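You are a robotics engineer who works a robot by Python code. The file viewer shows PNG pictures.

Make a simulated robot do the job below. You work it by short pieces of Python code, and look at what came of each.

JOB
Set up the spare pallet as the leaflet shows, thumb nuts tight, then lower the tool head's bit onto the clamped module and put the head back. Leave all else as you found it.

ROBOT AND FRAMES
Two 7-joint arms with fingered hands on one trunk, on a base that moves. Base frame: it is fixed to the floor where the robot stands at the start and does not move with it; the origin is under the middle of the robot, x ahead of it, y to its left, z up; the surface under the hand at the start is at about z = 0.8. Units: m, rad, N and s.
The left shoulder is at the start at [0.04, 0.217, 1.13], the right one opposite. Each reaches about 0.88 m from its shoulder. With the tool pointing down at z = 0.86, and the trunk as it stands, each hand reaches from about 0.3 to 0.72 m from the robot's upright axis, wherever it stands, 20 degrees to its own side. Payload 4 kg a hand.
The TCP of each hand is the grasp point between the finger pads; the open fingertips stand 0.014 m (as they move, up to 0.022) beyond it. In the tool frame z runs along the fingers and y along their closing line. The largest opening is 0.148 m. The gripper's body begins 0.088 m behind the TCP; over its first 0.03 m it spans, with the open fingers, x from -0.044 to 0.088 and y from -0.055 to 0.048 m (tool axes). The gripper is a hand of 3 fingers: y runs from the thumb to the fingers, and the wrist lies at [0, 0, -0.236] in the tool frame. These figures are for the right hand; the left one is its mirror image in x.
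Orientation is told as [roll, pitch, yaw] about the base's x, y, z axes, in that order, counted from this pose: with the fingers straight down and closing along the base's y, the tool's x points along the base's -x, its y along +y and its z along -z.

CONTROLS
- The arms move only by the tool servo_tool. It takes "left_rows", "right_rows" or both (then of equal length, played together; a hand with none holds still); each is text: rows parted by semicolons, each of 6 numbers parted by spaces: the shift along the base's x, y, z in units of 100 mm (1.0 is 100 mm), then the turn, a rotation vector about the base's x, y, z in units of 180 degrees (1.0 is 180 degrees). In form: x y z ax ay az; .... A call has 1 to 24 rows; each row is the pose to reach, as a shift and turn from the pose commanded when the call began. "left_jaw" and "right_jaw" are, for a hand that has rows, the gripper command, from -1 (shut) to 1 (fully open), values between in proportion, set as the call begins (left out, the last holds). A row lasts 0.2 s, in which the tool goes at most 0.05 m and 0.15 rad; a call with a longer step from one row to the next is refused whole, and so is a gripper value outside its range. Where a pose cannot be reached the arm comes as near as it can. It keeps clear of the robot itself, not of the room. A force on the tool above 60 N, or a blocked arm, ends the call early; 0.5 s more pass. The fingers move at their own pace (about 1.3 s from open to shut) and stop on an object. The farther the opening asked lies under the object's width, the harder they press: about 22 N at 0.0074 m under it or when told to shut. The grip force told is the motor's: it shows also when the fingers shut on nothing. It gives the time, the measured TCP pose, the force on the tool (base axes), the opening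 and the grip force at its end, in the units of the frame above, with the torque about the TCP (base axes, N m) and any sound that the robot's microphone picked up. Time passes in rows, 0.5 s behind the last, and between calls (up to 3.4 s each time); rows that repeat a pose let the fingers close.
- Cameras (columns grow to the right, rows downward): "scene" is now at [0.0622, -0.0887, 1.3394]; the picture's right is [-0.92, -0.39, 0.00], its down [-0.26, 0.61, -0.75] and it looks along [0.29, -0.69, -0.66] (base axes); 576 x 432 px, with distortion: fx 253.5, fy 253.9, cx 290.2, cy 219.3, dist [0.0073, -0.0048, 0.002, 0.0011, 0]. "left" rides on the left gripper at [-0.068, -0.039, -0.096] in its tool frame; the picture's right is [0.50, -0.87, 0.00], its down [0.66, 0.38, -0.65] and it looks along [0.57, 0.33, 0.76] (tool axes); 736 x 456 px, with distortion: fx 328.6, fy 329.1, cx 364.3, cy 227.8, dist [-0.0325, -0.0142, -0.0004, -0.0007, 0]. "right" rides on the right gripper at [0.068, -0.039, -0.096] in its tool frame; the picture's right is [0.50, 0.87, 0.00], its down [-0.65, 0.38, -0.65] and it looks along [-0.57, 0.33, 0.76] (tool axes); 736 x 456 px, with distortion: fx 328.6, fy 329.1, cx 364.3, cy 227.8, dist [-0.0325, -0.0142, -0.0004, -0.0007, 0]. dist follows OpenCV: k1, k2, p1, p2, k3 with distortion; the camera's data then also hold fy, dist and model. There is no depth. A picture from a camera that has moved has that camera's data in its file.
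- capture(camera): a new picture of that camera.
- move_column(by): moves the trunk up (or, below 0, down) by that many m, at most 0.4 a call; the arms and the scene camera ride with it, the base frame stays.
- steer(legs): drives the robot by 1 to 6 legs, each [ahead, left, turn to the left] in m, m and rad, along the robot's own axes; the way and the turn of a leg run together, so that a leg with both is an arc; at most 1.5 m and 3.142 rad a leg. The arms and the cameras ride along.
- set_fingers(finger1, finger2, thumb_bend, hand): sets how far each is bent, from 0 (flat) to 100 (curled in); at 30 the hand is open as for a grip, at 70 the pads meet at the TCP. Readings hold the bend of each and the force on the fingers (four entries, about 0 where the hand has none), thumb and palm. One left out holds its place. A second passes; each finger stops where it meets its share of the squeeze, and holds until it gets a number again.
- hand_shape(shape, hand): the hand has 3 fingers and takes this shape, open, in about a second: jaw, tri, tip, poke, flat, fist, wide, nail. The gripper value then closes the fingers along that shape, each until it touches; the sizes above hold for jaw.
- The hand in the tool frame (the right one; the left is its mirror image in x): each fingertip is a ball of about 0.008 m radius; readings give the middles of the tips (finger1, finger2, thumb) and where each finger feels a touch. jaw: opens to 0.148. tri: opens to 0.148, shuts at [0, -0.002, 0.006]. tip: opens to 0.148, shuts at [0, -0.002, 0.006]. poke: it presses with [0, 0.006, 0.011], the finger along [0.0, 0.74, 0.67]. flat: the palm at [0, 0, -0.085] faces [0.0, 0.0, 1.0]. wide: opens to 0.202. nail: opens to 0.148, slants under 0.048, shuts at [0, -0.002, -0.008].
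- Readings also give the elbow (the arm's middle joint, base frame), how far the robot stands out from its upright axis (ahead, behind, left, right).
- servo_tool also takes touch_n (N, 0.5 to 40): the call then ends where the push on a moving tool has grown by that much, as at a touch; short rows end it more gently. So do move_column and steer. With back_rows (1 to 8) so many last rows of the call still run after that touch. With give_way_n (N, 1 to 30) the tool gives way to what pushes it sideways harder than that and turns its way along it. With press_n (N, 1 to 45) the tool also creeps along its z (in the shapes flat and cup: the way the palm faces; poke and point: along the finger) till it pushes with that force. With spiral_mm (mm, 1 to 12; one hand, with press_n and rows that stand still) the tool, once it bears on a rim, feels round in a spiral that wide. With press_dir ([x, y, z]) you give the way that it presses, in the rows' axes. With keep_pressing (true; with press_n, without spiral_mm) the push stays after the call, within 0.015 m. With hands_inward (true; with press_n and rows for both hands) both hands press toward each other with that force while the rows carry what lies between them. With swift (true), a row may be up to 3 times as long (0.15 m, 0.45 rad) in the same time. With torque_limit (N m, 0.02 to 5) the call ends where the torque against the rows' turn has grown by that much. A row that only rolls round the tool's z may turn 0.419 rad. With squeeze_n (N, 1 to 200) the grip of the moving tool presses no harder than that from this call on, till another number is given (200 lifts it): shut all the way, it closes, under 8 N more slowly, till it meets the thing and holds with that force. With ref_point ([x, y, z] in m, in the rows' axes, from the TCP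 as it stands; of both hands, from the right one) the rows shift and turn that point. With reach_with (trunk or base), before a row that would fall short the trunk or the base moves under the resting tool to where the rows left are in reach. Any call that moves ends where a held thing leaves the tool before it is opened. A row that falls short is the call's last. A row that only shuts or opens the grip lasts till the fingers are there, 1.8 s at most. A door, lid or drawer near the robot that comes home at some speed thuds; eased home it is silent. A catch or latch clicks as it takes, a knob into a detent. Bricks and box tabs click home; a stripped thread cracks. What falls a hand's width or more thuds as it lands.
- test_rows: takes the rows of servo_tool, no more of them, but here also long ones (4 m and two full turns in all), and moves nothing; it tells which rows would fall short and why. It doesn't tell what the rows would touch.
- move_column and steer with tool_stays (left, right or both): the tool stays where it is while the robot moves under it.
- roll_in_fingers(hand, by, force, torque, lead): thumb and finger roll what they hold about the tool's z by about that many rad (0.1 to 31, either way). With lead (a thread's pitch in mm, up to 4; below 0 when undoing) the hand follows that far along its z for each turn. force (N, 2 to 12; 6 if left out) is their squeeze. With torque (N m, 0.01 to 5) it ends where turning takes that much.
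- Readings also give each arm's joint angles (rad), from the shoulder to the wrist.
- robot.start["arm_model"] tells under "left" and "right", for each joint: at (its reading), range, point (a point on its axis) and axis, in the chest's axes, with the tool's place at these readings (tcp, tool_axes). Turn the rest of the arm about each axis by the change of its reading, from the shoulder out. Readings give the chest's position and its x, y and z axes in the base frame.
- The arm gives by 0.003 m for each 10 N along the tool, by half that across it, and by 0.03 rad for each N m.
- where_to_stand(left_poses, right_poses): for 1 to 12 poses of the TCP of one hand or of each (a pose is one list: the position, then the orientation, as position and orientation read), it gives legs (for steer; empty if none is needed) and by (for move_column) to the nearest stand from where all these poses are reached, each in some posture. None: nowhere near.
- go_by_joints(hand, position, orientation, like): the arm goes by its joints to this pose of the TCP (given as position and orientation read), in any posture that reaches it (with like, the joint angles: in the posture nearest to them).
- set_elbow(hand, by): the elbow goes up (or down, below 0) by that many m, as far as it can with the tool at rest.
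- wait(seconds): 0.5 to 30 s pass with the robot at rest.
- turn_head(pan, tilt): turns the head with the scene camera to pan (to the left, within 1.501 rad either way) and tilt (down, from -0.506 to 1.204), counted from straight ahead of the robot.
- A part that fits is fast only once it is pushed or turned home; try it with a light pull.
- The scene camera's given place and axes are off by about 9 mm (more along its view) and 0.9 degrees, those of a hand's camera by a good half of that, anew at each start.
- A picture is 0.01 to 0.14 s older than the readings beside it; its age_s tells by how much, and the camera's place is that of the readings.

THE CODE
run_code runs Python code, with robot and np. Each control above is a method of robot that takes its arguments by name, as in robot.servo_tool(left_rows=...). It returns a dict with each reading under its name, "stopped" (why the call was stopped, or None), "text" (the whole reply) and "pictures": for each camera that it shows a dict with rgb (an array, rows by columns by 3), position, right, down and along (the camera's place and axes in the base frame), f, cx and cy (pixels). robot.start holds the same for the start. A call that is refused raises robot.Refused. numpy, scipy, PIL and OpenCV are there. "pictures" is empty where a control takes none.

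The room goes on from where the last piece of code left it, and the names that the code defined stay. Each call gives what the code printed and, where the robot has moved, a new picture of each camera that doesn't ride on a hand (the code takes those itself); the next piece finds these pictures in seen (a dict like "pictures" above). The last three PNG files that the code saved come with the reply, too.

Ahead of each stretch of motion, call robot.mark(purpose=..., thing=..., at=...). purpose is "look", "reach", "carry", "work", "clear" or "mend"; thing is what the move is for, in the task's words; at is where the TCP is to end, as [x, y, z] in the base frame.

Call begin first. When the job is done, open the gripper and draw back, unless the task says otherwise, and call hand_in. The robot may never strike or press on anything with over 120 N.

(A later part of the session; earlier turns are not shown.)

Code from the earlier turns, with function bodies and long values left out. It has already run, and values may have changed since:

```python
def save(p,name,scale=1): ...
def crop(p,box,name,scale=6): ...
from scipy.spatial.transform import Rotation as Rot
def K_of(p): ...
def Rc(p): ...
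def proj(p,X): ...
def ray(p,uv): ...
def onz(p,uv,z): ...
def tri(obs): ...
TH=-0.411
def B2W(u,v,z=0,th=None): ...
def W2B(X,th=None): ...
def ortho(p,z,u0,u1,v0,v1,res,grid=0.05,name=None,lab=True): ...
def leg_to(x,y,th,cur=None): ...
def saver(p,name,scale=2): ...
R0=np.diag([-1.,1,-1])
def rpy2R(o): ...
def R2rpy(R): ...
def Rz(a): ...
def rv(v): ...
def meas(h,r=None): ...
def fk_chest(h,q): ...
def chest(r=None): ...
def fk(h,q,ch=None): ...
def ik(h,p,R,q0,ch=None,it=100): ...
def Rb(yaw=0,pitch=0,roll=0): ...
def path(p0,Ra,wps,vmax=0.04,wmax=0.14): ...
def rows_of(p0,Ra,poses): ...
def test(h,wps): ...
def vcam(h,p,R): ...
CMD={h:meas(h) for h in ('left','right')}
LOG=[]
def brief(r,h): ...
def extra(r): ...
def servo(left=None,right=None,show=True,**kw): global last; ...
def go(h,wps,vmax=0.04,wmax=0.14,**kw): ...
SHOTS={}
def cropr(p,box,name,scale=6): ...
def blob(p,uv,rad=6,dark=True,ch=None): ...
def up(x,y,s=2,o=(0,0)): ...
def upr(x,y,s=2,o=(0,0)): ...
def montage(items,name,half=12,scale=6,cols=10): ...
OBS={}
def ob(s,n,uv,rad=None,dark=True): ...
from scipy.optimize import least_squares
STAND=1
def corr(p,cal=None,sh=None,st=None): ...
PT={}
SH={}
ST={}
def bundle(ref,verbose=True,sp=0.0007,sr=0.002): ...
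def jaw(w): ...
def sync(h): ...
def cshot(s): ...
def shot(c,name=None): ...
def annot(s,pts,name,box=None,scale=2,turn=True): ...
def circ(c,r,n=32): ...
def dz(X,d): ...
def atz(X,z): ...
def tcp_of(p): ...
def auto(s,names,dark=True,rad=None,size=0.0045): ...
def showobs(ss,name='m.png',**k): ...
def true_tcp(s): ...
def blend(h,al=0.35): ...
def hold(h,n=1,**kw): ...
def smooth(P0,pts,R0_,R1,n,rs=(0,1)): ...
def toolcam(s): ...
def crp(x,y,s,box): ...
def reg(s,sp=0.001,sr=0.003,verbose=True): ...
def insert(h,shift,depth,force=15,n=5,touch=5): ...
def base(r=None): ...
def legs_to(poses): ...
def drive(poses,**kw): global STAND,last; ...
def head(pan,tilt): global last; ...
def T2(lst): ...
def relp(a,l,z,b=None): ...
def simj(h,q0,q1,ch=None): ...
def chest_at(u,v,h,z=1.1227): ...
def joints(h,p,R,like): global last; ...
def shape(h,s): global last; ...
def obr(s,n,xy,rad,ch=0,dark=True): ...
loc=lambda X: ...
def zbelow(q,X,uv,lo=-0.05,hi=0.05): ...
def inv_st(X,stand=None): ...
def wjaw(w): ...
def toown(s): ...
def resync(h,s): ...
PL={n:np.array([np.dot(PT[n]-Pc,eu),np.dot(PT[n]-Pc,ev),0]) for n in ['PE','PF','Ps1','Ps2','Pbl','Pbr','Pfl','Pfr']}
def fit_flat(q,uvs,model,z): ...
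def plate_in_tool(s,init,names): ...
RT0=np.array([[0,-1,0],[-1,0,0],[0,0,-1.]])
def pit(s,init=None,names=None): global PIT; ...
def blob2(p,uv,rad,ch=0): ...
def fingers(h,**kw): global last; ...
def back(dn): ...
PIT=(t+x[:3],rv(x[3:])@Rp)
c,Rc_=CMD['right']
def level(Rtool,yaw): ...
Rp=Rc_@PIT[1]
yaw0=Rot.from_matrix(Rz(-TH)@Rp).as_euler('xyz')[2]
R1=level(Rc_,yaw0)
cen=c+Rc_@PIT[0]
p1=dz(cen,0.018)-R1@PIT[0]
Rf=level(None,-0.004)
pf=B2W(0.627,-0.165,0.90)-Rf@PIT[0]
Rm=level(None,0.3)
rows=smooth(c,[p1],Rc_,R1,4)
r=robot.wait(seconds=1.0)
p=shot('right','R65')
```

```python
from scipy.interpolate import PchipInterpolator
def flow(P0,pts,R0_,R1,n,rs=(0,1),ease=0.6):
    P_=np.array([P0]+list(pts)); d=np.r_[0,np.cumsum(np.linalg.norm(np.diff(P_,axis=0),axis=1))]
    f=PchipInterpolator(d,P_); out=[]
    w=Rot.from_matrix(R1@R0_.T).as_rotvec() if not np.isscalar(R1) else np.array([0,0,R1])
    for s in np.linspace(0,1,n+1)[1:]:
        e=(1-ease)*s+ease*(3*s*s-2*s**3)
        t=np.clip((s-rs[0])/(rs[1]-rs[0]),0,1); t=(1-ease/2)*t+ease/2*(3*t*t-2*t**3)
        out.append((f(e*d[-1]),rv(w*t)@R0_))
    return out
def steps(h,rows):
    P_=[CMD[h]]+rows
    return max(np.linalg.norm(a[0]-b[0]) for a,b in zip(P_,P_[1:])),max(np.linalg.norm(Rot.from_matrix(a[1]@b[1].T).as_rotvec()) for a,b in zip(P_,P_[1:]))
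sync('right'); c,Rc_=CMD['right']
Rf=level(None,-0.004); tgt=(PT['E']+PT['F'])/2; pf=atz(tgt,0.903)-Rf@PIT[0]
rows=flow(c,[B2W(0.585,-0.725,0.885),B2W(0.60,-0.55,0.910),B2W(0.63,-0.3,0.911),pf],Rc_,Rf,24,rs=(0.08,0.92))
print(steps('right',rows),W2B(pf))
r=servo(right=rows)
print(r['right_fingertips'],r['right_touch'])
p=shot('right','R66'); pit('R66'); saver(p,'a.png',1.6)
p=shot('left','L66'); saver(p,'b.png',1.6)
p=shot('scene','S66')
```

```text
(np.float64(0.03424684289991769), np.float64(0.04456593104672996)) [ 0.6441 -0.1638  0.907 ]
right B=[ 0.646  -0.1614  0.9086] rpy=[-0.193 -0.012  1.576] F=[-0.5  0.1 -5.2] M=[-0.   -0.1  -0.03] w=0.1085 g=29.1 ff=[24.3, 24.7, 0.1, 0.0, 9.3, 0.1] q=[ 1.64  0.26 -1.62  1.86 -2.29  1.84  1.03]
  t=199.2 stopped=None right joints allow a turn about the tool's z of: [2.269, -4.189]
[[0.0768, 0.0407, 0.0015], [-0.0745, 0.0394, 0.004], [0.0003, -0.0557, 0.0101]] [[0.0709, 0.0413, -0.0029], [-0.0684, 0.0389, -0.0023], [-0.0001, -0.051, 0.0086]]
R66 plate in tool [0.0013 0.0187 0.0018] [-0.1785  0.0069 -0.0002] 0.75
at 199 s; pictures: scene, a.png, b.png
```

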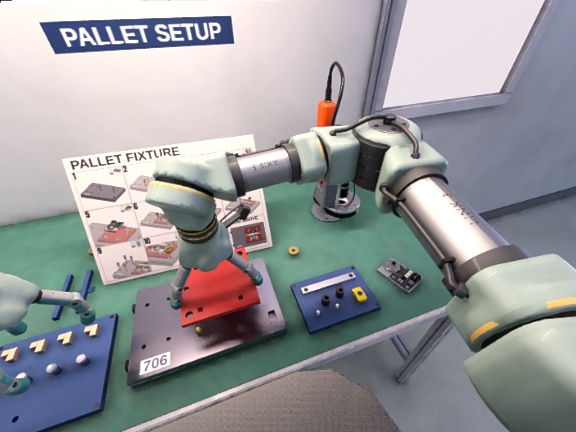

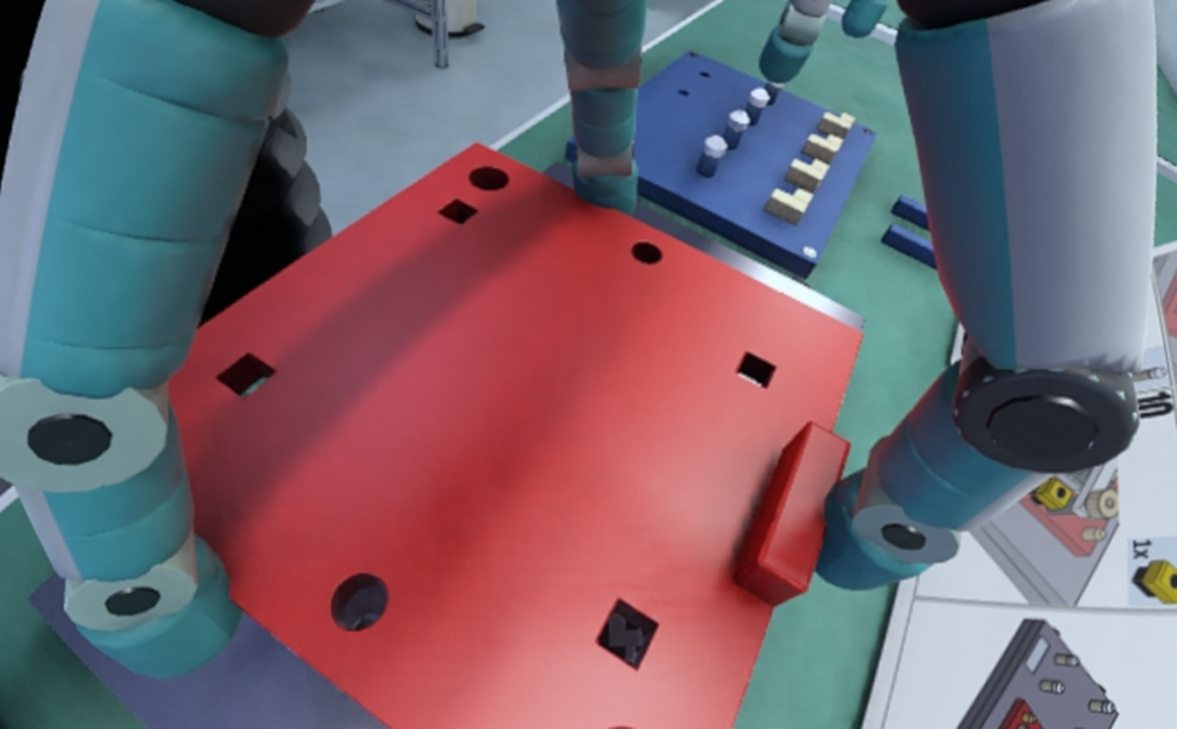

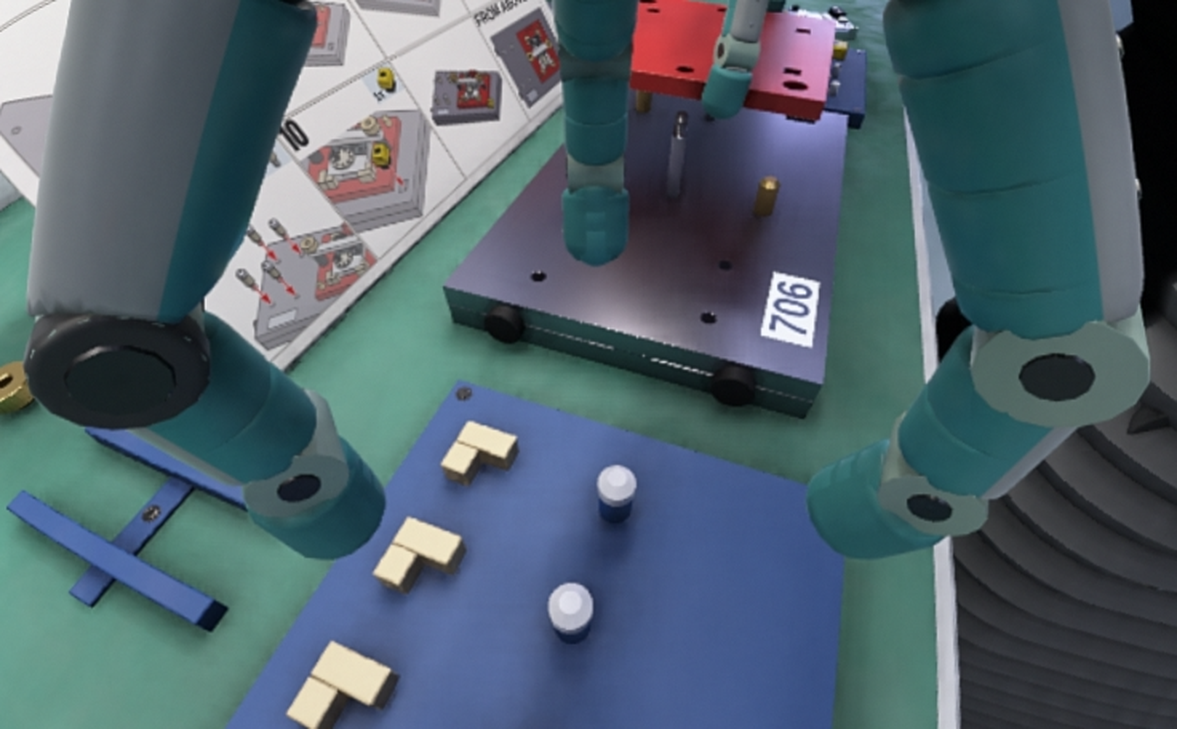

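```python
print({n:np.round(W2B(v),4).tolist() for n,v in PT.items()})
print(ST, STAND)
for s in ['L66','R66','S66']:
    q=cshot(s); H,W=q['rgb'].shape[:2]
    vis={n:v for n,v in PT.items() if not n.startswith('P')}
    items=[]
    for n,v in vis.items():
        uv=proj(q,v)[0]
        if np.dot(v-q['position'],q['along'])>0.05 and 5<uv[0]<W-5 and 5<uv[1]<H-5: items.append((n,q,uv))
    montage(items,s+'.png',half=12,scale=6,cols=8)
```

```text
{'A': [0.6762, -0.0053, 0.8278], 'B': [0.6762, -0.0493, 0.8279], 'C': [0.5843, -0.0051, 0.8278], 'D': [0.5844, -0.0491, 0.8279], 'E': [0.5722, -0.109, 0.8278], 'F': [0.6822, -0.2208, 0.8278], 'Hs': [0.7837, 0.1679, 0.8035], 'LbL': [0.6827, 0.2658, 0.8141], 'LbR': [0.6822, 0.0697, 0.8142], 'LfL': [0.5161, 0.2657, 0.8141], 'LfR': [0.5163, 0.07, 0.8143], 'RbL': [0.6218, -0.3247, 0.8146], 'RbR': [0.6216, -0.4802, 0.8146], 'RfL': [0.5163, -0.3245, 0.8147], 'RfR': [0.5163, -0.48, 0.8145], 'p1': [0.5395, 0.1916, 0.8342], 'p2': [0.5394, 0.2378, 0.8344], 's1': [0.6286, -0.1071, 0.8786], 's2': [0.6295, -0.2225, 0.8779], 'h1': [0.5394, 0.1916, 0.8127], 'PE': [0.9904, -0.7015, 0.81], 'PF': [1.0569, -0.5588, 0.81], 'Pbl': [0.9732, -0.6001, 0.81], 'Pbr': [1.0421, -0.5743, 0.8101], 'Pfl': [1.0074, -0.6916, 0.81], 'Pfr': [1.0765, -0.6656, 0.81], 'Ps1': [0.9688, -0.6484, 0.81], 'Ps2': [1.0777, -0.6076, 0.81], 'Tk1': [0.8585, -0.5699, 0.8065], 'bit': [0.9437, -0.5356, 0.8233], 'Tk2': [0.8204, -0.505, 0.8065], 'Tk3': [0.8976, -0.5037, 0.8065]}
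{0: array([-0.0002,  0.0001, -0.0021]), 2: array([-0.    ,  0.0005,  0.0004]), 3: array([-0.0012,  0.0009,  0.    ]), 4: array([-0.0025,  0.0002,  0.0011]), 5: array([ 0.0011, -0.0014, -0.0016])} 6
at 199 s; pictures: L66.png, R66.png, S66.png
```

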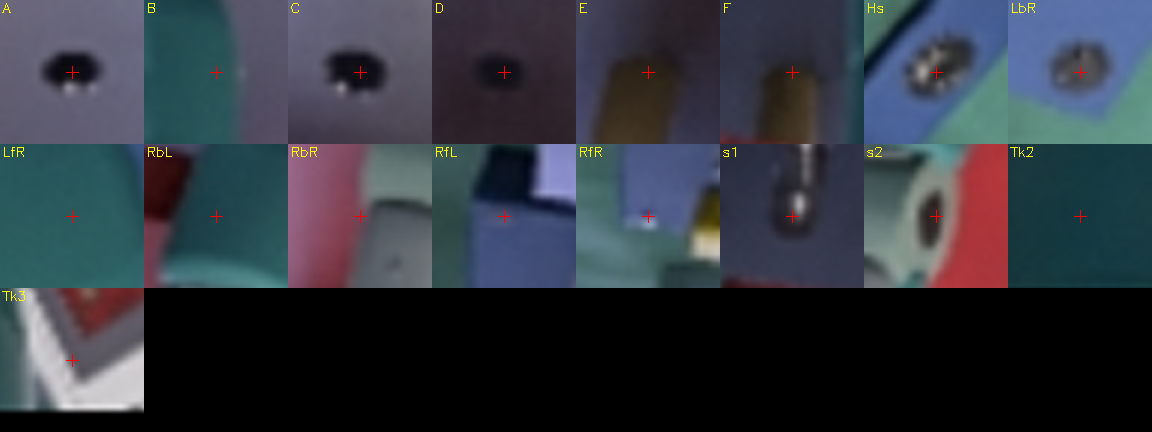

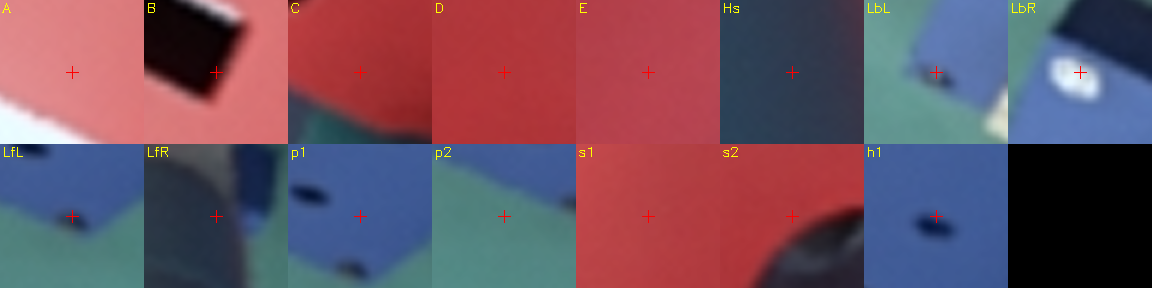

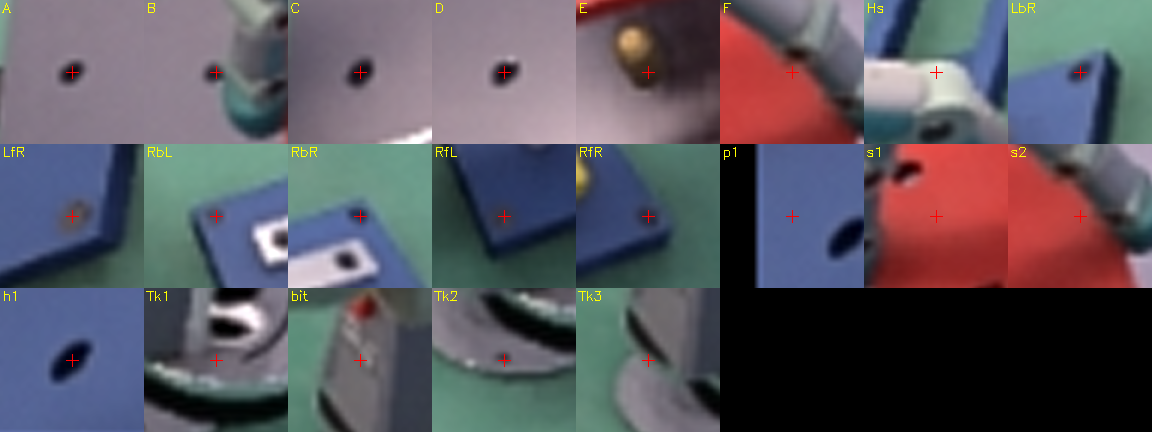

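```python
def regall(k):
    auto('L%d'%k,['A','C','D','LbR','Hs'])
    auto('S%d'%k,['A','C','D','h1','RbR','RfR'],rad=4)
    OBS[('S%d'%k,'h1')]=blob(SHOTS['S%d'%k],proj(cshot('S%d'%k),PT['h1'])[0],6)
    reg('L%d'%k); reg('S%d'%k)
regall(66)
ob('R66','LbR',proj(cshot('R66'),PT['LbR'])[0],7,False); auto('R66',['h1','LfL']); reg('R66')
a,Ra=true_tcp('R66'); PW=(a+Ra@PIT[0],Ra@PIT[1]); print(W2B(PW[0]),Rot.from_matrix(Rz(-TH)@PW[1]).as_euler('xyz'))
items=[]
for s in ['L66','S66']:
    for n in PL: items.append((s+n,SHOTS[s],proj(cshot(s),PW[0]+PW[1]@PL[n])[0]))
montage(items,'a.png',cols=8)
```

```text
L66 shift [ -0.1  -0.9   0.4   1.7 -11.4  -5.7] res {'A': [-0.1, -0.4], 'C': [-0.1, 0.0], 'D': [0.5, 0.2], 'LbR': [-1.1, -0.7], 'Hs': [0.6, 1.3]} tcp [0.6    0.1157 0.9158]
Traceback (most recent call last):
  File "code95", line 6, in regall
    reg('L%d'%k); reg('S%d'%k)
                  ~~~^^^^^^^^^
  File "code35", line 8, in reg
    if verbose: print(s,'shift',np.round(sol.x*1000,1),'res',{n:np.round(v,1).tolist() for n,v in zip(ns,e)},'tcp',W2B(true_tcp(s)[0]))
                                                                                                                       ~~~~~~~~^^^
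  File "code25", line 3, in true_tcp
    p=SHOTS[s]; a,Ra=tcp_of(p); sh=SH.get(s,np.zeros(6))
                     ~~~~~~^^^
  File "code23", line 5, in tcp_of
    m,M=MOUNT[p['cam']]; R=Rc(p).T@M; U,_,Vt=np.linalg.svd(R); R=U@Vt
        ~~~~~^^^^^^^^^^
KeyError: 'scene'
at 199 s; pictures: none, as the robot has not moved
```

```python
def reg(s,sp=0.001,sr=0.003,verbose=True):
    p=SHOTS[s]; ns=[n for (t,n) in OBS if t==s and n in PT]; uv=np.array([OBS[(s,n)] for n in ns]); X=np.array([PT[n] for n in ns])
    def f(x): return np.r_[(proj(corr(p,None,x,ST.get(p['stand'])),X)-uv).ravel()/0.45,x/np.array([sp]*3+[sr]*3)]
    sol=least_squares(f,np.zeros(6),x_scale=0.001,loss='soft_l1',f_scale=2.5); SH[s]=sol.x
    e=(proj(cshot(s),X)-uv)
    if verbose: print(s,'shift',np.round(sol.x*1000,1),'res',{n:np.round(v,1).tolist() for n,v in zip(ns,e)},*(('tcp',W2B(true_tcp(s)[0])) if p['cam']!='scene' else ()))
showobs(['L66','S66'],'a.png',cols=6)
SH.pop('L66'); 
for n in ['LbR','Hs']:
    print(n,OBS[('L66',n)]-proj(cshot('L66'),PT[n])[0])
```

```text
LbR [ 0.067  -1.0104]
Hs [-3.2658 -5.1928]
at 199 s; pictures: a.png
```

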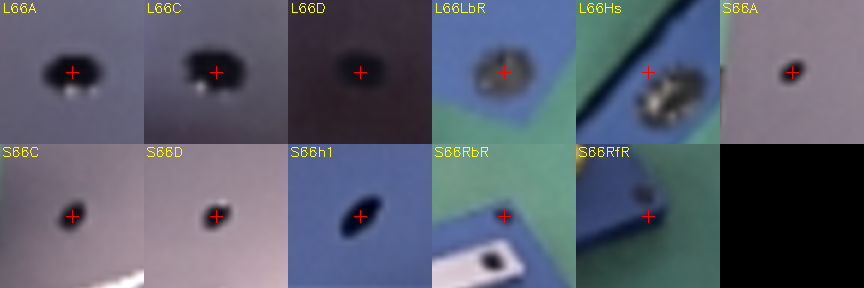

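```python
OBS[('L66','Hs')]=proj(cshot('L66'),PT['Hs'])[0]+np.array([0.4,-0.8])
OBS.pop(('S66','RfR')); SH.pop('S66',None)
reg('L66'); reg('S66')
ob('R66','LbR',proj(cshot('R66'),PT['LbR'])[0],7,False); auto('R66',['h1']); reg('R66')
a,Ra=true_tcp('R66'); PW=(a+Ra@PIT[0],Ra@PIT[1]); print(W2B(PW[0]),Rot.from_matrix(Rz(-TH)@PW[1]).as_euler('xyz'))
items=[]
for s in ['L66','S66']:
    for n in PL: items.append((s+n,SHOTS[s],proj(cshot(s),PW[0]+PW[1]@PL[n])[0]))
montage(items,'a.png',cols=8)
```

```text
L66 shift [ 0.  -0.8 -0.5 -0.1 -1.8  0. ] res {'A': [-0.0, 0.3], 'C': [-0.0, -0.3], 'D': [0.3, -0.4], 'LbR': [-0.2, 0.5], 'Hs': [-0.0, -0.2]} tcp [0.6001 0.1158 0.9149]
S66 shift [-0.   0.1  0.  -0.2  0.1 -0.7] res {'A': [-0.0, -0.0], 'C': [-0.1, -0.1], 'D': [-0.2, -0.1], 'h1': [0.2, 0.1], 'RbR': [0.2, 0.1]}
R66 shift [-0.2  0.2 -0.8 -3.1  0.2 -0.2] res {'LbR': [0.2, 0.2], 'h1': [-0.1, -0.3]} tcp [ 0.6463 -0.1616  0.9093]
[ 0.6283 -0.1629  0.9039] [ 0.0006 -0.015   0.0043]
at 199 s; pictures: a.png
```

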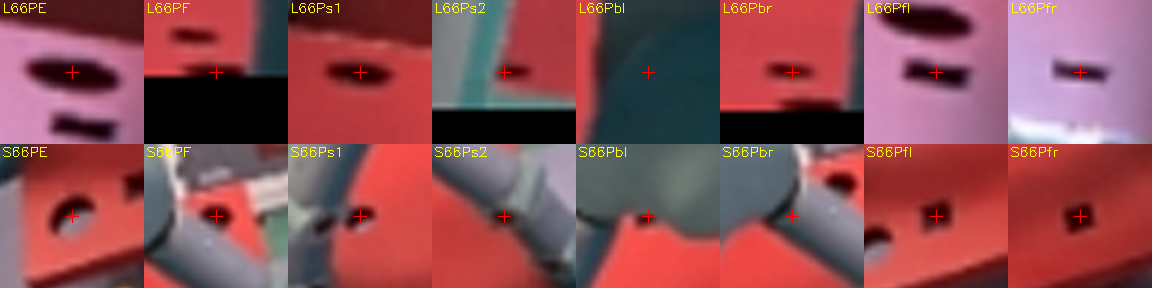

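```python
def plate_goal(s,z,yaw=0.001,cen=None):
    "tool command that puts the plate at the goal, as a change from the pose in shot s"
    a,Ra=true_tcp(s); Pw,Rw=a+Ra@PIT[0],Ra@PIT[1]
    T=atz(B2W(0.6271,-0.1649) if cen is None else cen,z); Q=Rz(TH+yaw)@Rw.T
    return T+Q@(a-Pw)-a,Q
d,Q=plate_goal('R66',0.889)
c,Rc_=CMD['right']; m,Rm=meas('right')
print('cmd-meas',W2B(c-m),Rot.from_matrix(Rc_@Rm.T).as_rotvec())
c,Rc_=m*0.5+0.5*true_tcp('R66')[0],Rm; CMD['right']=(c,Rc_)
r=servo(right=[(c+d*np.array([0.7,0.7,0.5]),rv(0.7*Rot.from_matrix(Q).as_rotvec())@Rc_),(c+d,Q@Rc_),(c+d,Q@Rc_)])
for cam,n in (('right','R67'),('left','L67'),('scene','S67')): shot(cam,n)
pit('R67')
SH['L67']=SH['L66'].copy(); SH['S67']=SH['S66'].copy()
auto('L67',['A','C','D','LbR']); reg('L67')
auto('S67',['A','C','D','RbR'],rad=4); OBS[('S67','h1')]=blob(SHOTS['S67'],proj(cshot('S67'),PT['h1'])[0],6); reg('S67')
ob('R67','LbR',proj(cshot('R67'),PT['LbR'])[0],7,False); auto('R67',['h1']); reg('R67')
a,Ra=true_tcp('R67'); PW=(a+Ra@PIT[0],Ra@PIT[1]); print(W2B(PW[0]),Rot.from_matrix(Rz(-TH)@PW[1]).as_euler('xyz'))
items=[]
for s in ['L67','S67']:
    for n in PL: items.append((s+n,SHOTS[s],proj(cshot(s),PW[0]+PW[1]@PL[n])[0]))
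montage(items,'a.png',cols=8)
cropr(SHOTS['L67'],(380,0,540,150),'b.png',6); saver(SHOTS['R67'],'c.png',1.6)
```

```text
cmd-meas [-0.0018 -0.0025 -0.0016] [-0.0013 -0.0006 -0.0097]
right B=[ 0.6428 -0.1652  0.8937] rpy=[-0.182 -0.009  1.567] F=[ 0.7  2.2 -5.3] M=[ 0.02 -0.11  0.05] w=0.1086 g=29.5 ff=[23.8, 25.3, 0.1, 0.0, 9.5, 0.0] q=[ 1.62  0.26 -1.63  1.87 -2.31  1.82  1.04]
  t=200.9 stopped=None right joints allow a turn about the tool's z of: [2.269, -4.189]
R67 plate in tool [0.0012 0.0187 0.0018] [-0.1802  0.0089 -0.0013] 0.92
L67 shift [ 0.2 -0.9 -0.3  0.1 -1.5 -0.8] res {'A': [-0.0, -0.0], 'C': [0.0, -0.1], 'D': [0.1, -0.2], 'LbR': [-0.1, 0.3]} tcp [0.6003 0.1161 0.9149]
S67 shift [ 0.   0.1  0.  -0.1 -0.  -0.8] res {'A': [0.0, -0.1], 'C': [-0.1, -0.1], 'D': [-0.3, -0.1], 'RbR': [0.2, 0.2], 'h1': [0.2, 0.1]}
R67 shift [ 0.4  0.  -0.8 -4.4 -0.5 -1.3] res {'LbR': [0.0, 0.2], 'h1': [-0.1, -0.5]} tcp [ 0.6444 -0.1655  0.8926]
[ 0.6263 -0.1666  0.8875] [-0.0059 -0.004  -0.003 ]
at 201 s; pictures: scene, a.png, b.png, c.png
```

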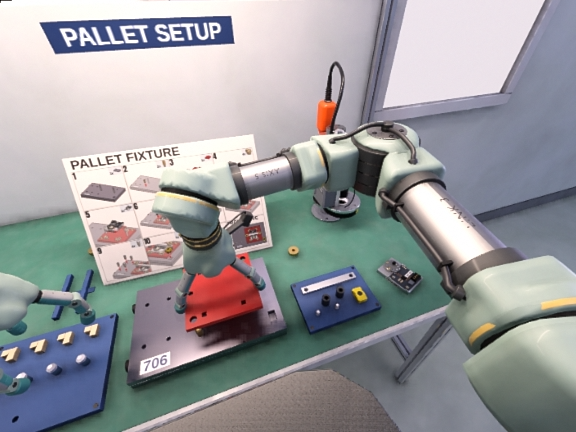

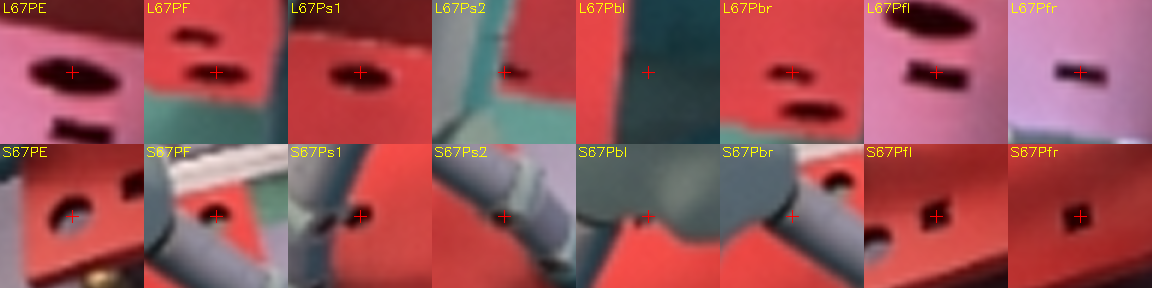

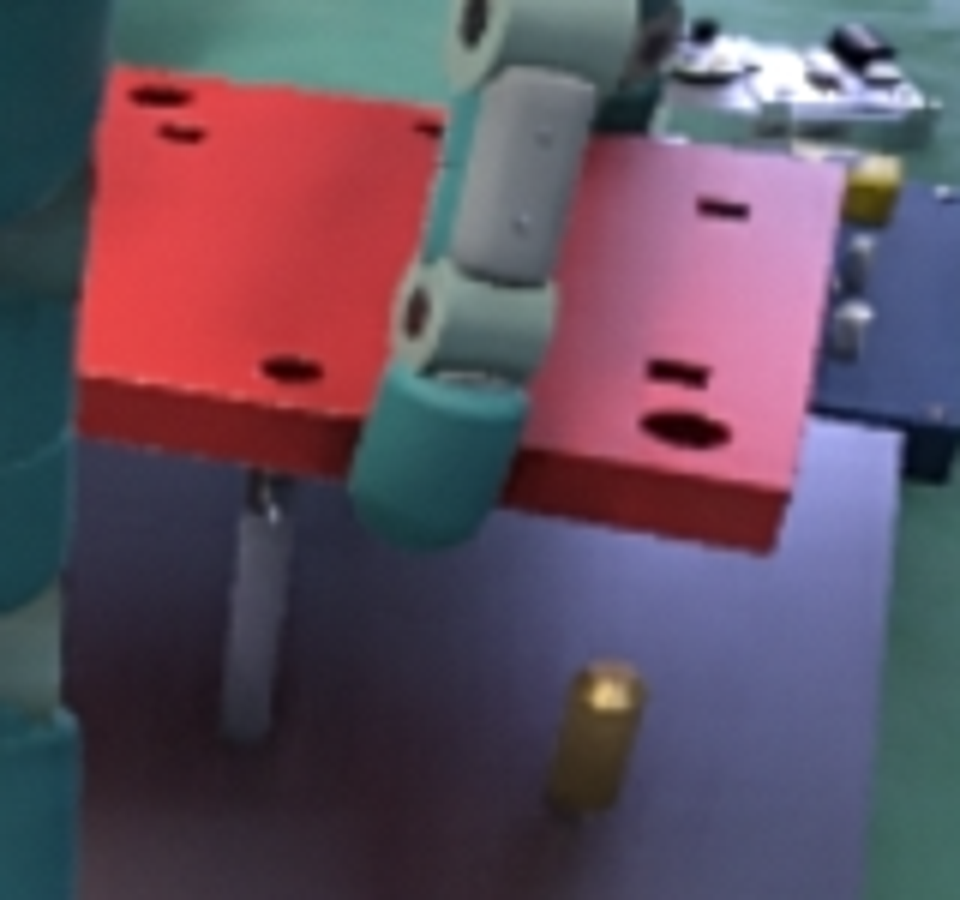

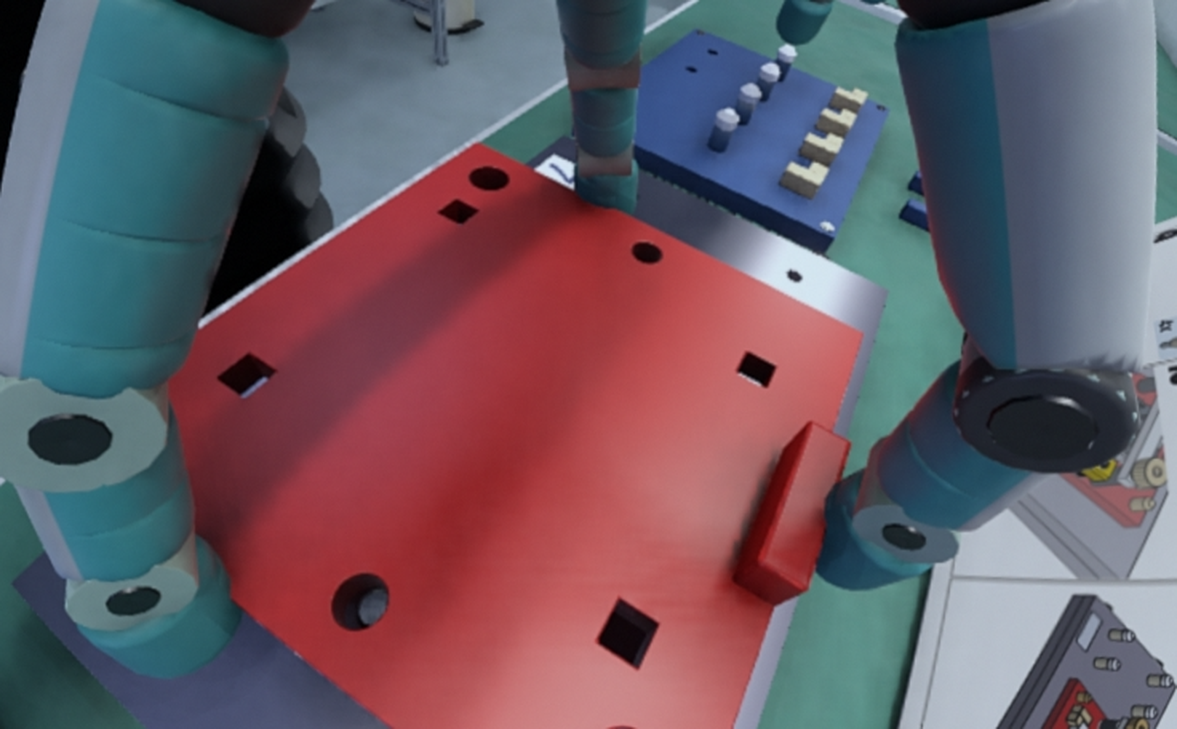

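```python
d,Q=plate_goal('R67',0.8875,yaw=0.001); print(W2B(d),Rot.from_matrix(Q).as_rotvec())
c,Rc_=CMD['right']; print('cmd-true',W2B(c-true_tcp('R67')[0]))
c=0.5*c+0.5*true_tcp('R67')[0]; CMD['right']=(c,Rc_)
Q=rv(0.7*Rot.from_matrix(Q).as_rotvec()); d=d*np.array([0.8,0.8,0])
rows=[(dz(c+d,-0.0005),Q@Rc_)]+[(dz(c+d,-z),Q@Rc_) for z in (0.003,0.007,0.012,0.017,0.022,0.026)]
r=servo(right=rows,touch_n=6)
def plook(k):
    global PW
    for cam,n in (('right','R%d'%k),('left','L%d'%k),('scene','S%d'%k)): shot(cam,n)
    pit('R%d'%k)
    SH['L%d'%k]=SH['L67'].copy(); SH['S%d'%k]=SH['S67'].copy()
    auto('R%d'%k,['A']); reg('R%d'%k)
    a,Ra=true_tcp('R%d'%k); PW=(a+Ra@PIT[0],Ra@PIT[1]); print(W2B(PW[0]),Rot.from_matrix(Rz(-TH)@PW[1]).as_euler('xyz'))
    items=[]
    for s in ['L%d'%k,'S%d'%k]:
        for n in PL: items.append((s+n,SHOTS[s],proj(cshot(s),PW[0]+PW[1]@PL[n])[0]))
    montage(items,'a.png',cols=8)
    cropr(SHOTS['L%d'%k],(380,0,540,150),'b.png',6); saver(SHOTS['R%d'%k],'c.png',1.6)
plook(68)
```

```text
[ 0.0008  0.0018 -0.    ] [0.0071 0.0013 0.004 ]
cmd-true [0.0006 0.002  0.0012]
right B=[ 0.6439 -0.165   0.8816] rpy=[-0.176 -0.012  1.569] F=[-0.1  2.  -6.4] M=[ 0.12 -0.1   0.05] w=0.1083 g=28.9 ff=[23.3, 25.3, 0.0, 0.1, 9.1, 0.0] q=[ 1.59  0.27 -1.64  1.86 -2.32  1.81  1.05]
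  t=202.6 stopped=stopped in row 6 (right hand): the force on the tool changed by as much as was asked; the commanded pose now lies on the row's line, as far along as the tool got right joints allow a turn about the tool's z of: [2.269, -4.189] | stopped in row 6 (right hand): the force on the tool changed by as much as was asked; the commanded pose now lies on the row's line, as far along as the tool got
R68 plate in tool [0.0024 0.0188 0.0008] [-0.1556 -0.0008  0.0038] 4.83
R68 shift [-0.2  0.5  0.5  0.8 -0.3  0.6] res {'A': [0.0, 0.1]} tcp [ 0.6453 -0.1646  0.8804]
[ 0.627  -0.167   0.8763] [ 0.011  -0.0218 -0.0052]
at 203 s; pictures: scene, a.png, b.png, c.png
```

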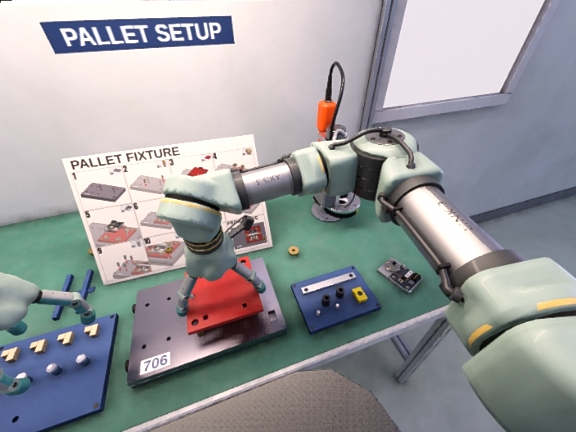

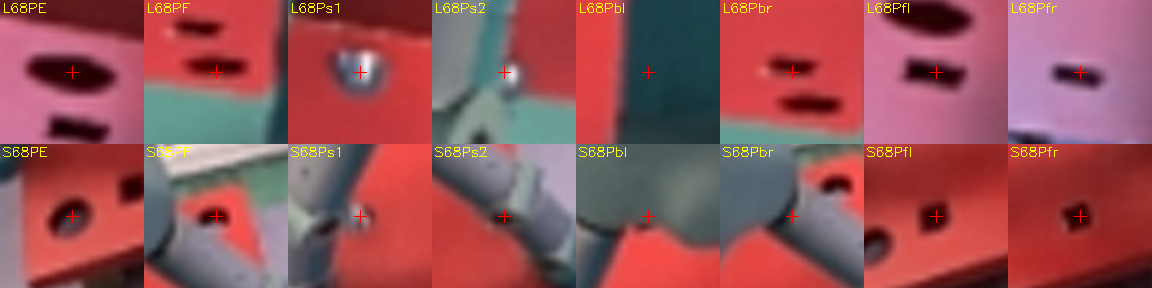

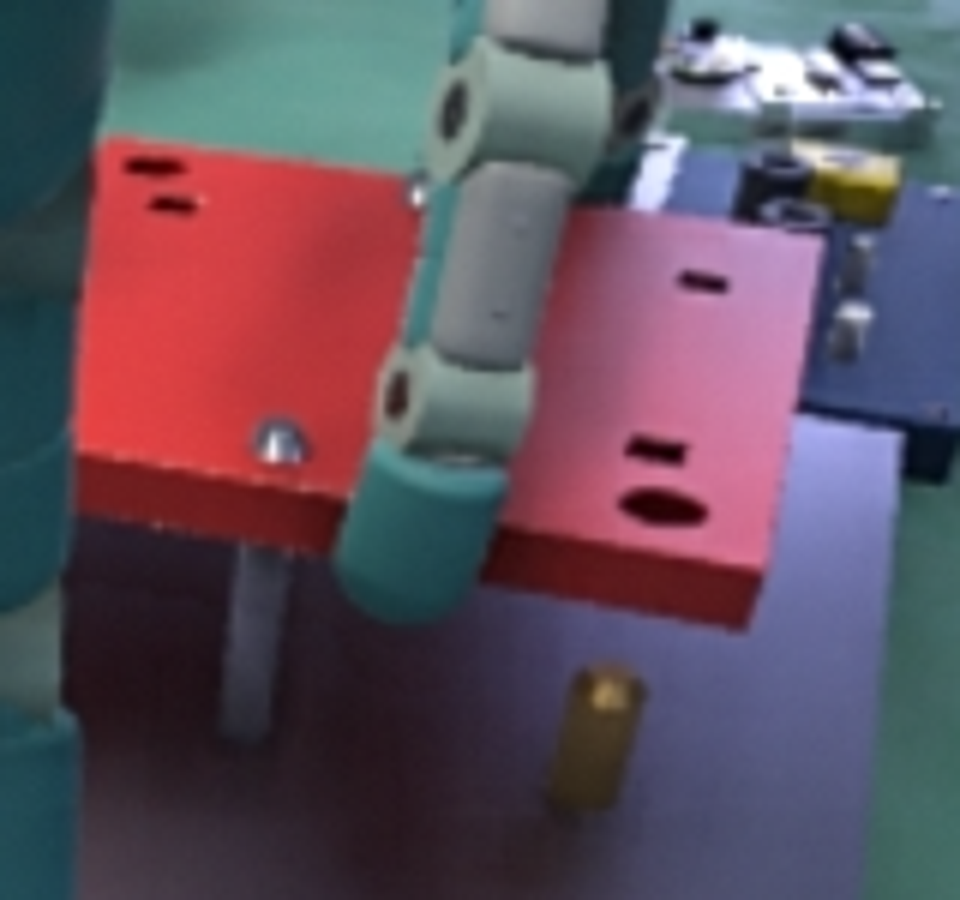

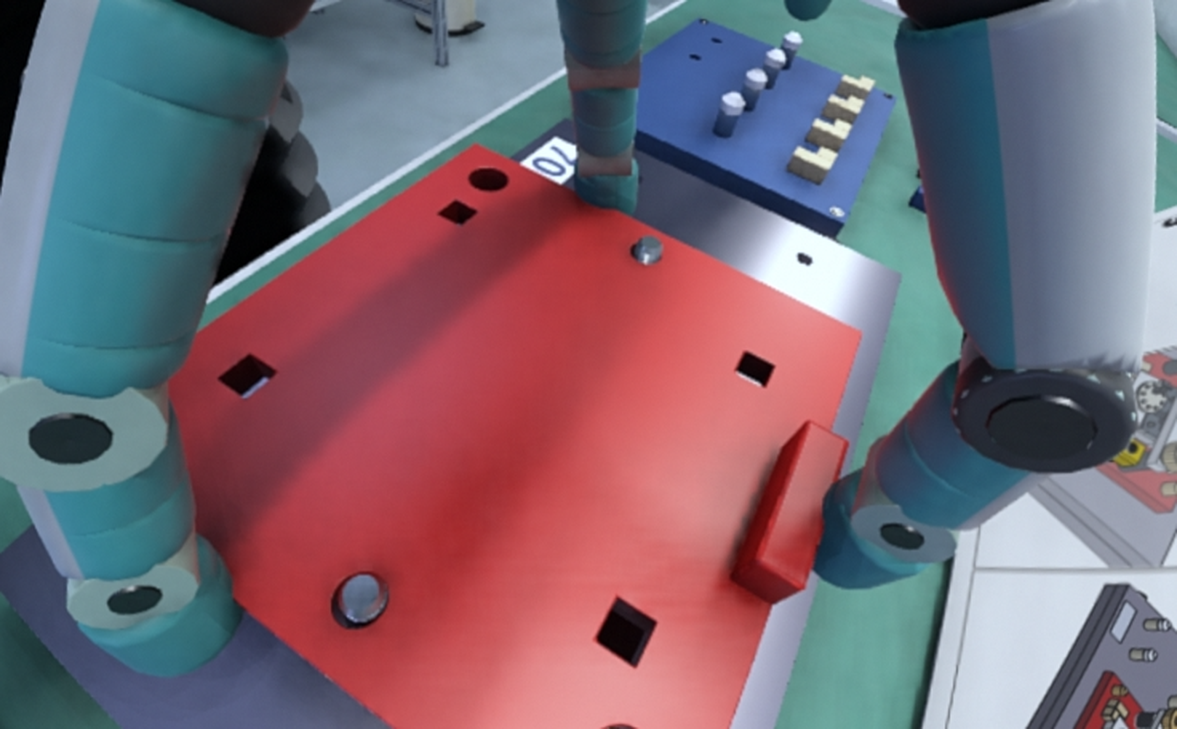

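```python
NM=['PE','Pfl','Pbl','Pfr','Pbr']
PIT=(np.array([0.0012,0.0187,0.0018]),rv(np.array([-0.18,0.009,-0.001]))@RT0); pit('R68')
a,Ra=true_tcp('R68'); PW=(a+Ra@PIT[0],Ra@PIT[1]); print(W2B(PW[0]),Rot.from_matrix(Rz(-TH)@PW[1]).as_euler('xyz'))
c,Rc_=CMD['right']; c=atz(c,a[2]+0.0005); CMD['right']=(c,Rc_)
d=B2W(0.0002,0.001,0); Q=Rz(0.002)
rows=[(dz(c+d,-z),Q@Rc_) for z in (0.002,0.006,0.010,0.014,0.018,0.021,0.024,0.027,0.030)]
r=servo(right=rows,touch_n=12)
plook(69)
```

```text
R68 plate in tool [0.0014 0.0191 0.0018] [-0.1684  0.0091  0.002 ] 0.2
[ 0.6268 -0.1659  0.8752] [ 0.001  -0.0091 -0.0042]
right B=[ 0.6449 -0.1645  0.8523] rpy=[-0.181 -0.016  1.57 ] F=[ 2.3  3.1 -4.2] M=[-0.02 -0.06  0.  ] w=0.1082 g=28.2 ff=[23.3, 24.8, 0.1, 0.0, 9.5, 0.0] q=[ 1.54  0.27 -1.67  1.86 -2.37  1.77  1.07]
  t=204.9 stopped=None right joints allow a turn about the tool's z of: [2.269, -4.363]
R69 plate in tool [0.0011 0.0194 0.0024] [-0.1731  0.0186 -0.012 ] 2.84
R69 shift [ 0.2 -0.5 -0.7 -0.9  0.5 -0.7] res {'A': [-0.0, -0.1]} tcp [ 0.645  -0.1656  0.8523]
[ 0.6264 -0.1667  0.8465] [-0.0071 -0.0065  0.0082]
at 205 s; pictures: scene, a.png, b.png, c.png
```

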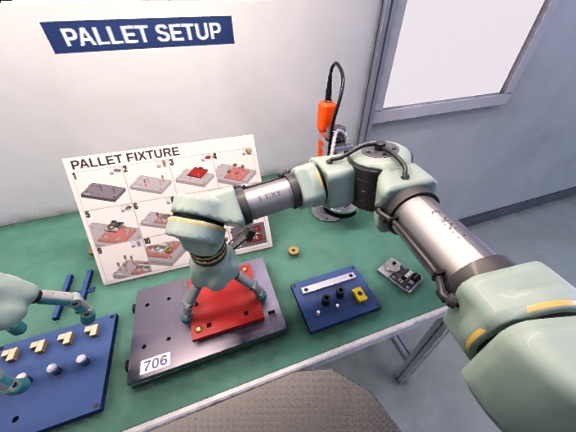

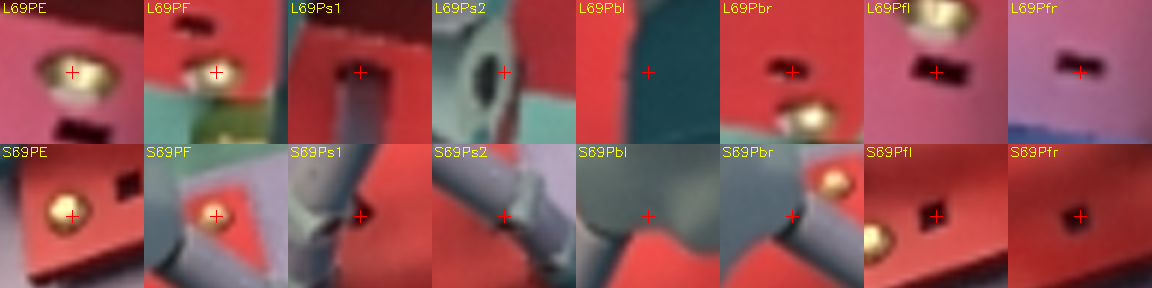

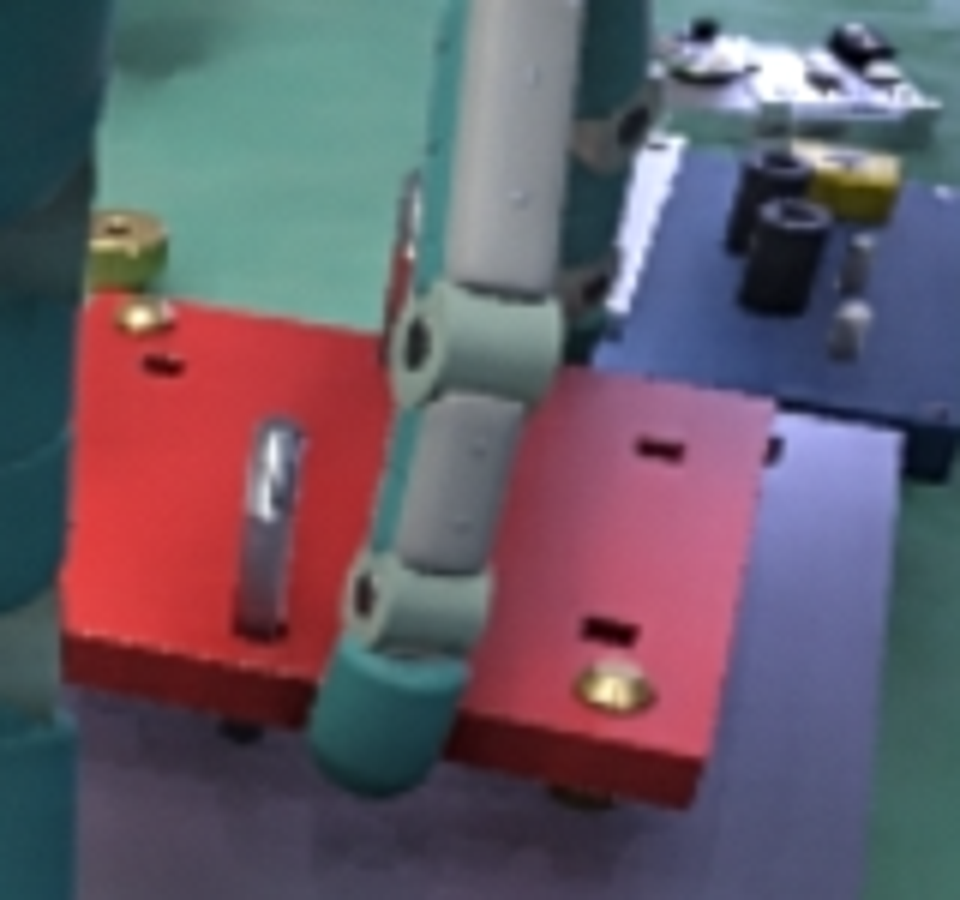

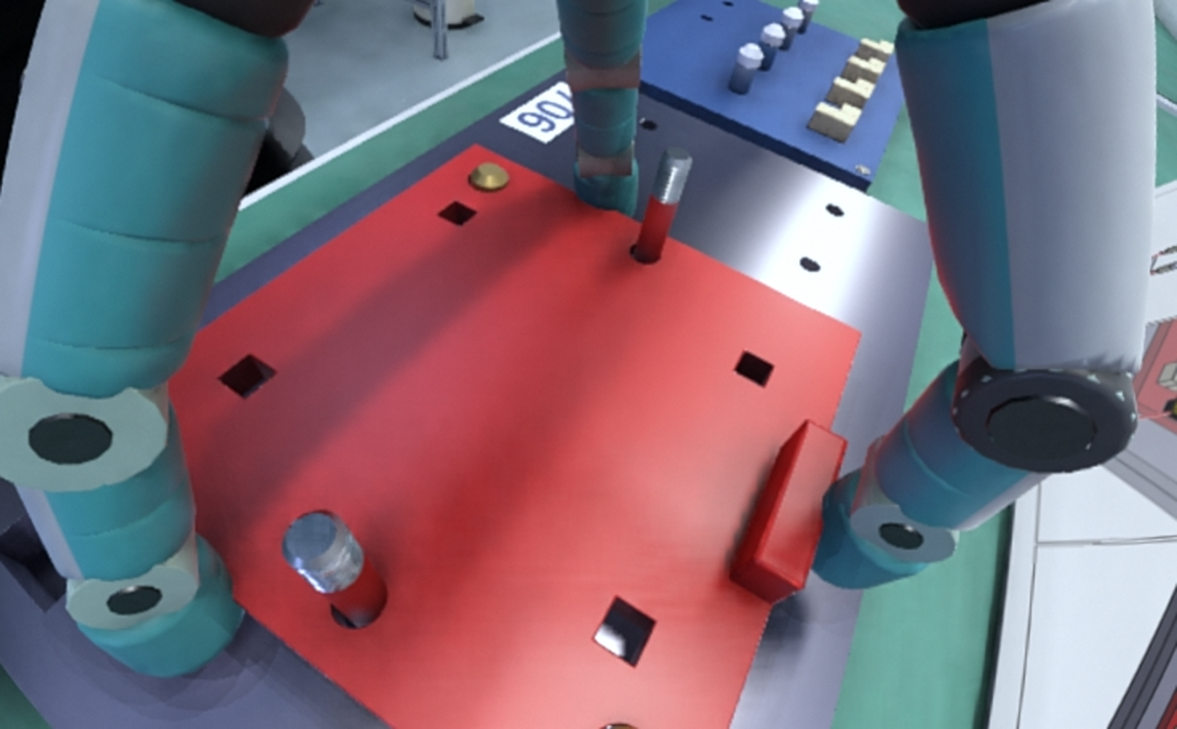

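```python
c,Rc_=CMD['right']; d=B2W(0.0004,0.0006,0)
rows=[(dz(c+d,-z),Rc_) for z in (0.002,0.004,0.0055,0.007,0.008)]
r=servo(right=rows,touch_n=8)
print(r['right_fingertips'],r['right_touch'])
robot.mark(purpose='clear',thing='red nest plate',at=list(map(float,dz(CMD['right'][0],0.002))))
c,Rc_=CMD['right']
r=servo(right=[(dz(c,0.0005),Rc_),(dz(c,0.001),Rc_),(dz(c,0.001),Rc_)],right_jaw=wjaw(0.16))
print(r['right_shape'],r['right_fingertips'])
for cam,n in (('right','R70'),('left','L70'),('scene','S70')): shot(cam,n)
cropr(SHOTS['L70'],(380,0,540,150),'b.png',6); saver(SHOTS['R70'],'c.png',1.6)
```

```text
right B=[ 0.6444 -0.164   0.8466] rpy=[-0.174 -0.01   1.57 ] F=[-0.3 -0.5  0. ] M=[-0.05  0.13 -0.01] w=0.1083 g=29.6 ff=[25.3, 25.0, 0.0, 0.0, 8.7, 0.0] q=[ 1.53  0.26 -1.68  1.84 -2.37  1.76  1.07]
  t=206.3 stopped=None right joints allow a turn about the tool's z of: [2.269, -4.363]
[[0.0777, 0.04, 0.0025], [-0.0745, 0.0394, 0.004], [-0.0005, -0.0557, 0.0095]] [[0.0721, 0.0423, -0.0012], [-0.0691, 0.0404, -0.0006], [-0.0008, -0.0505, 0.0086]]
right B=[ 0.6458 -0.1638  0.8447] rpy=[-0.174 -0.01   1.57 ] F=[-0.6 -0.8  1.5] M=[-0.14  0.08 -0.04] w=0.1605 g=0.1 ff=[2.4, 0.4, 0.1, 0.0, 0.0, 0.0] q=[ 1.52  0.26 -1.68  1.84 -2.37  1.76  1.07]
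  t=208.3 stopped=None right joints allow a turn about the tool's z of: [2.269, -4.363]
wide [[0.0791, 0.0455, 0.0016], [-0.0771, 0.0444, 0.0019], [-0.0002, -0.0885, 0.0032]]
at 208 s; pictures: scene, b.png, c.png
```

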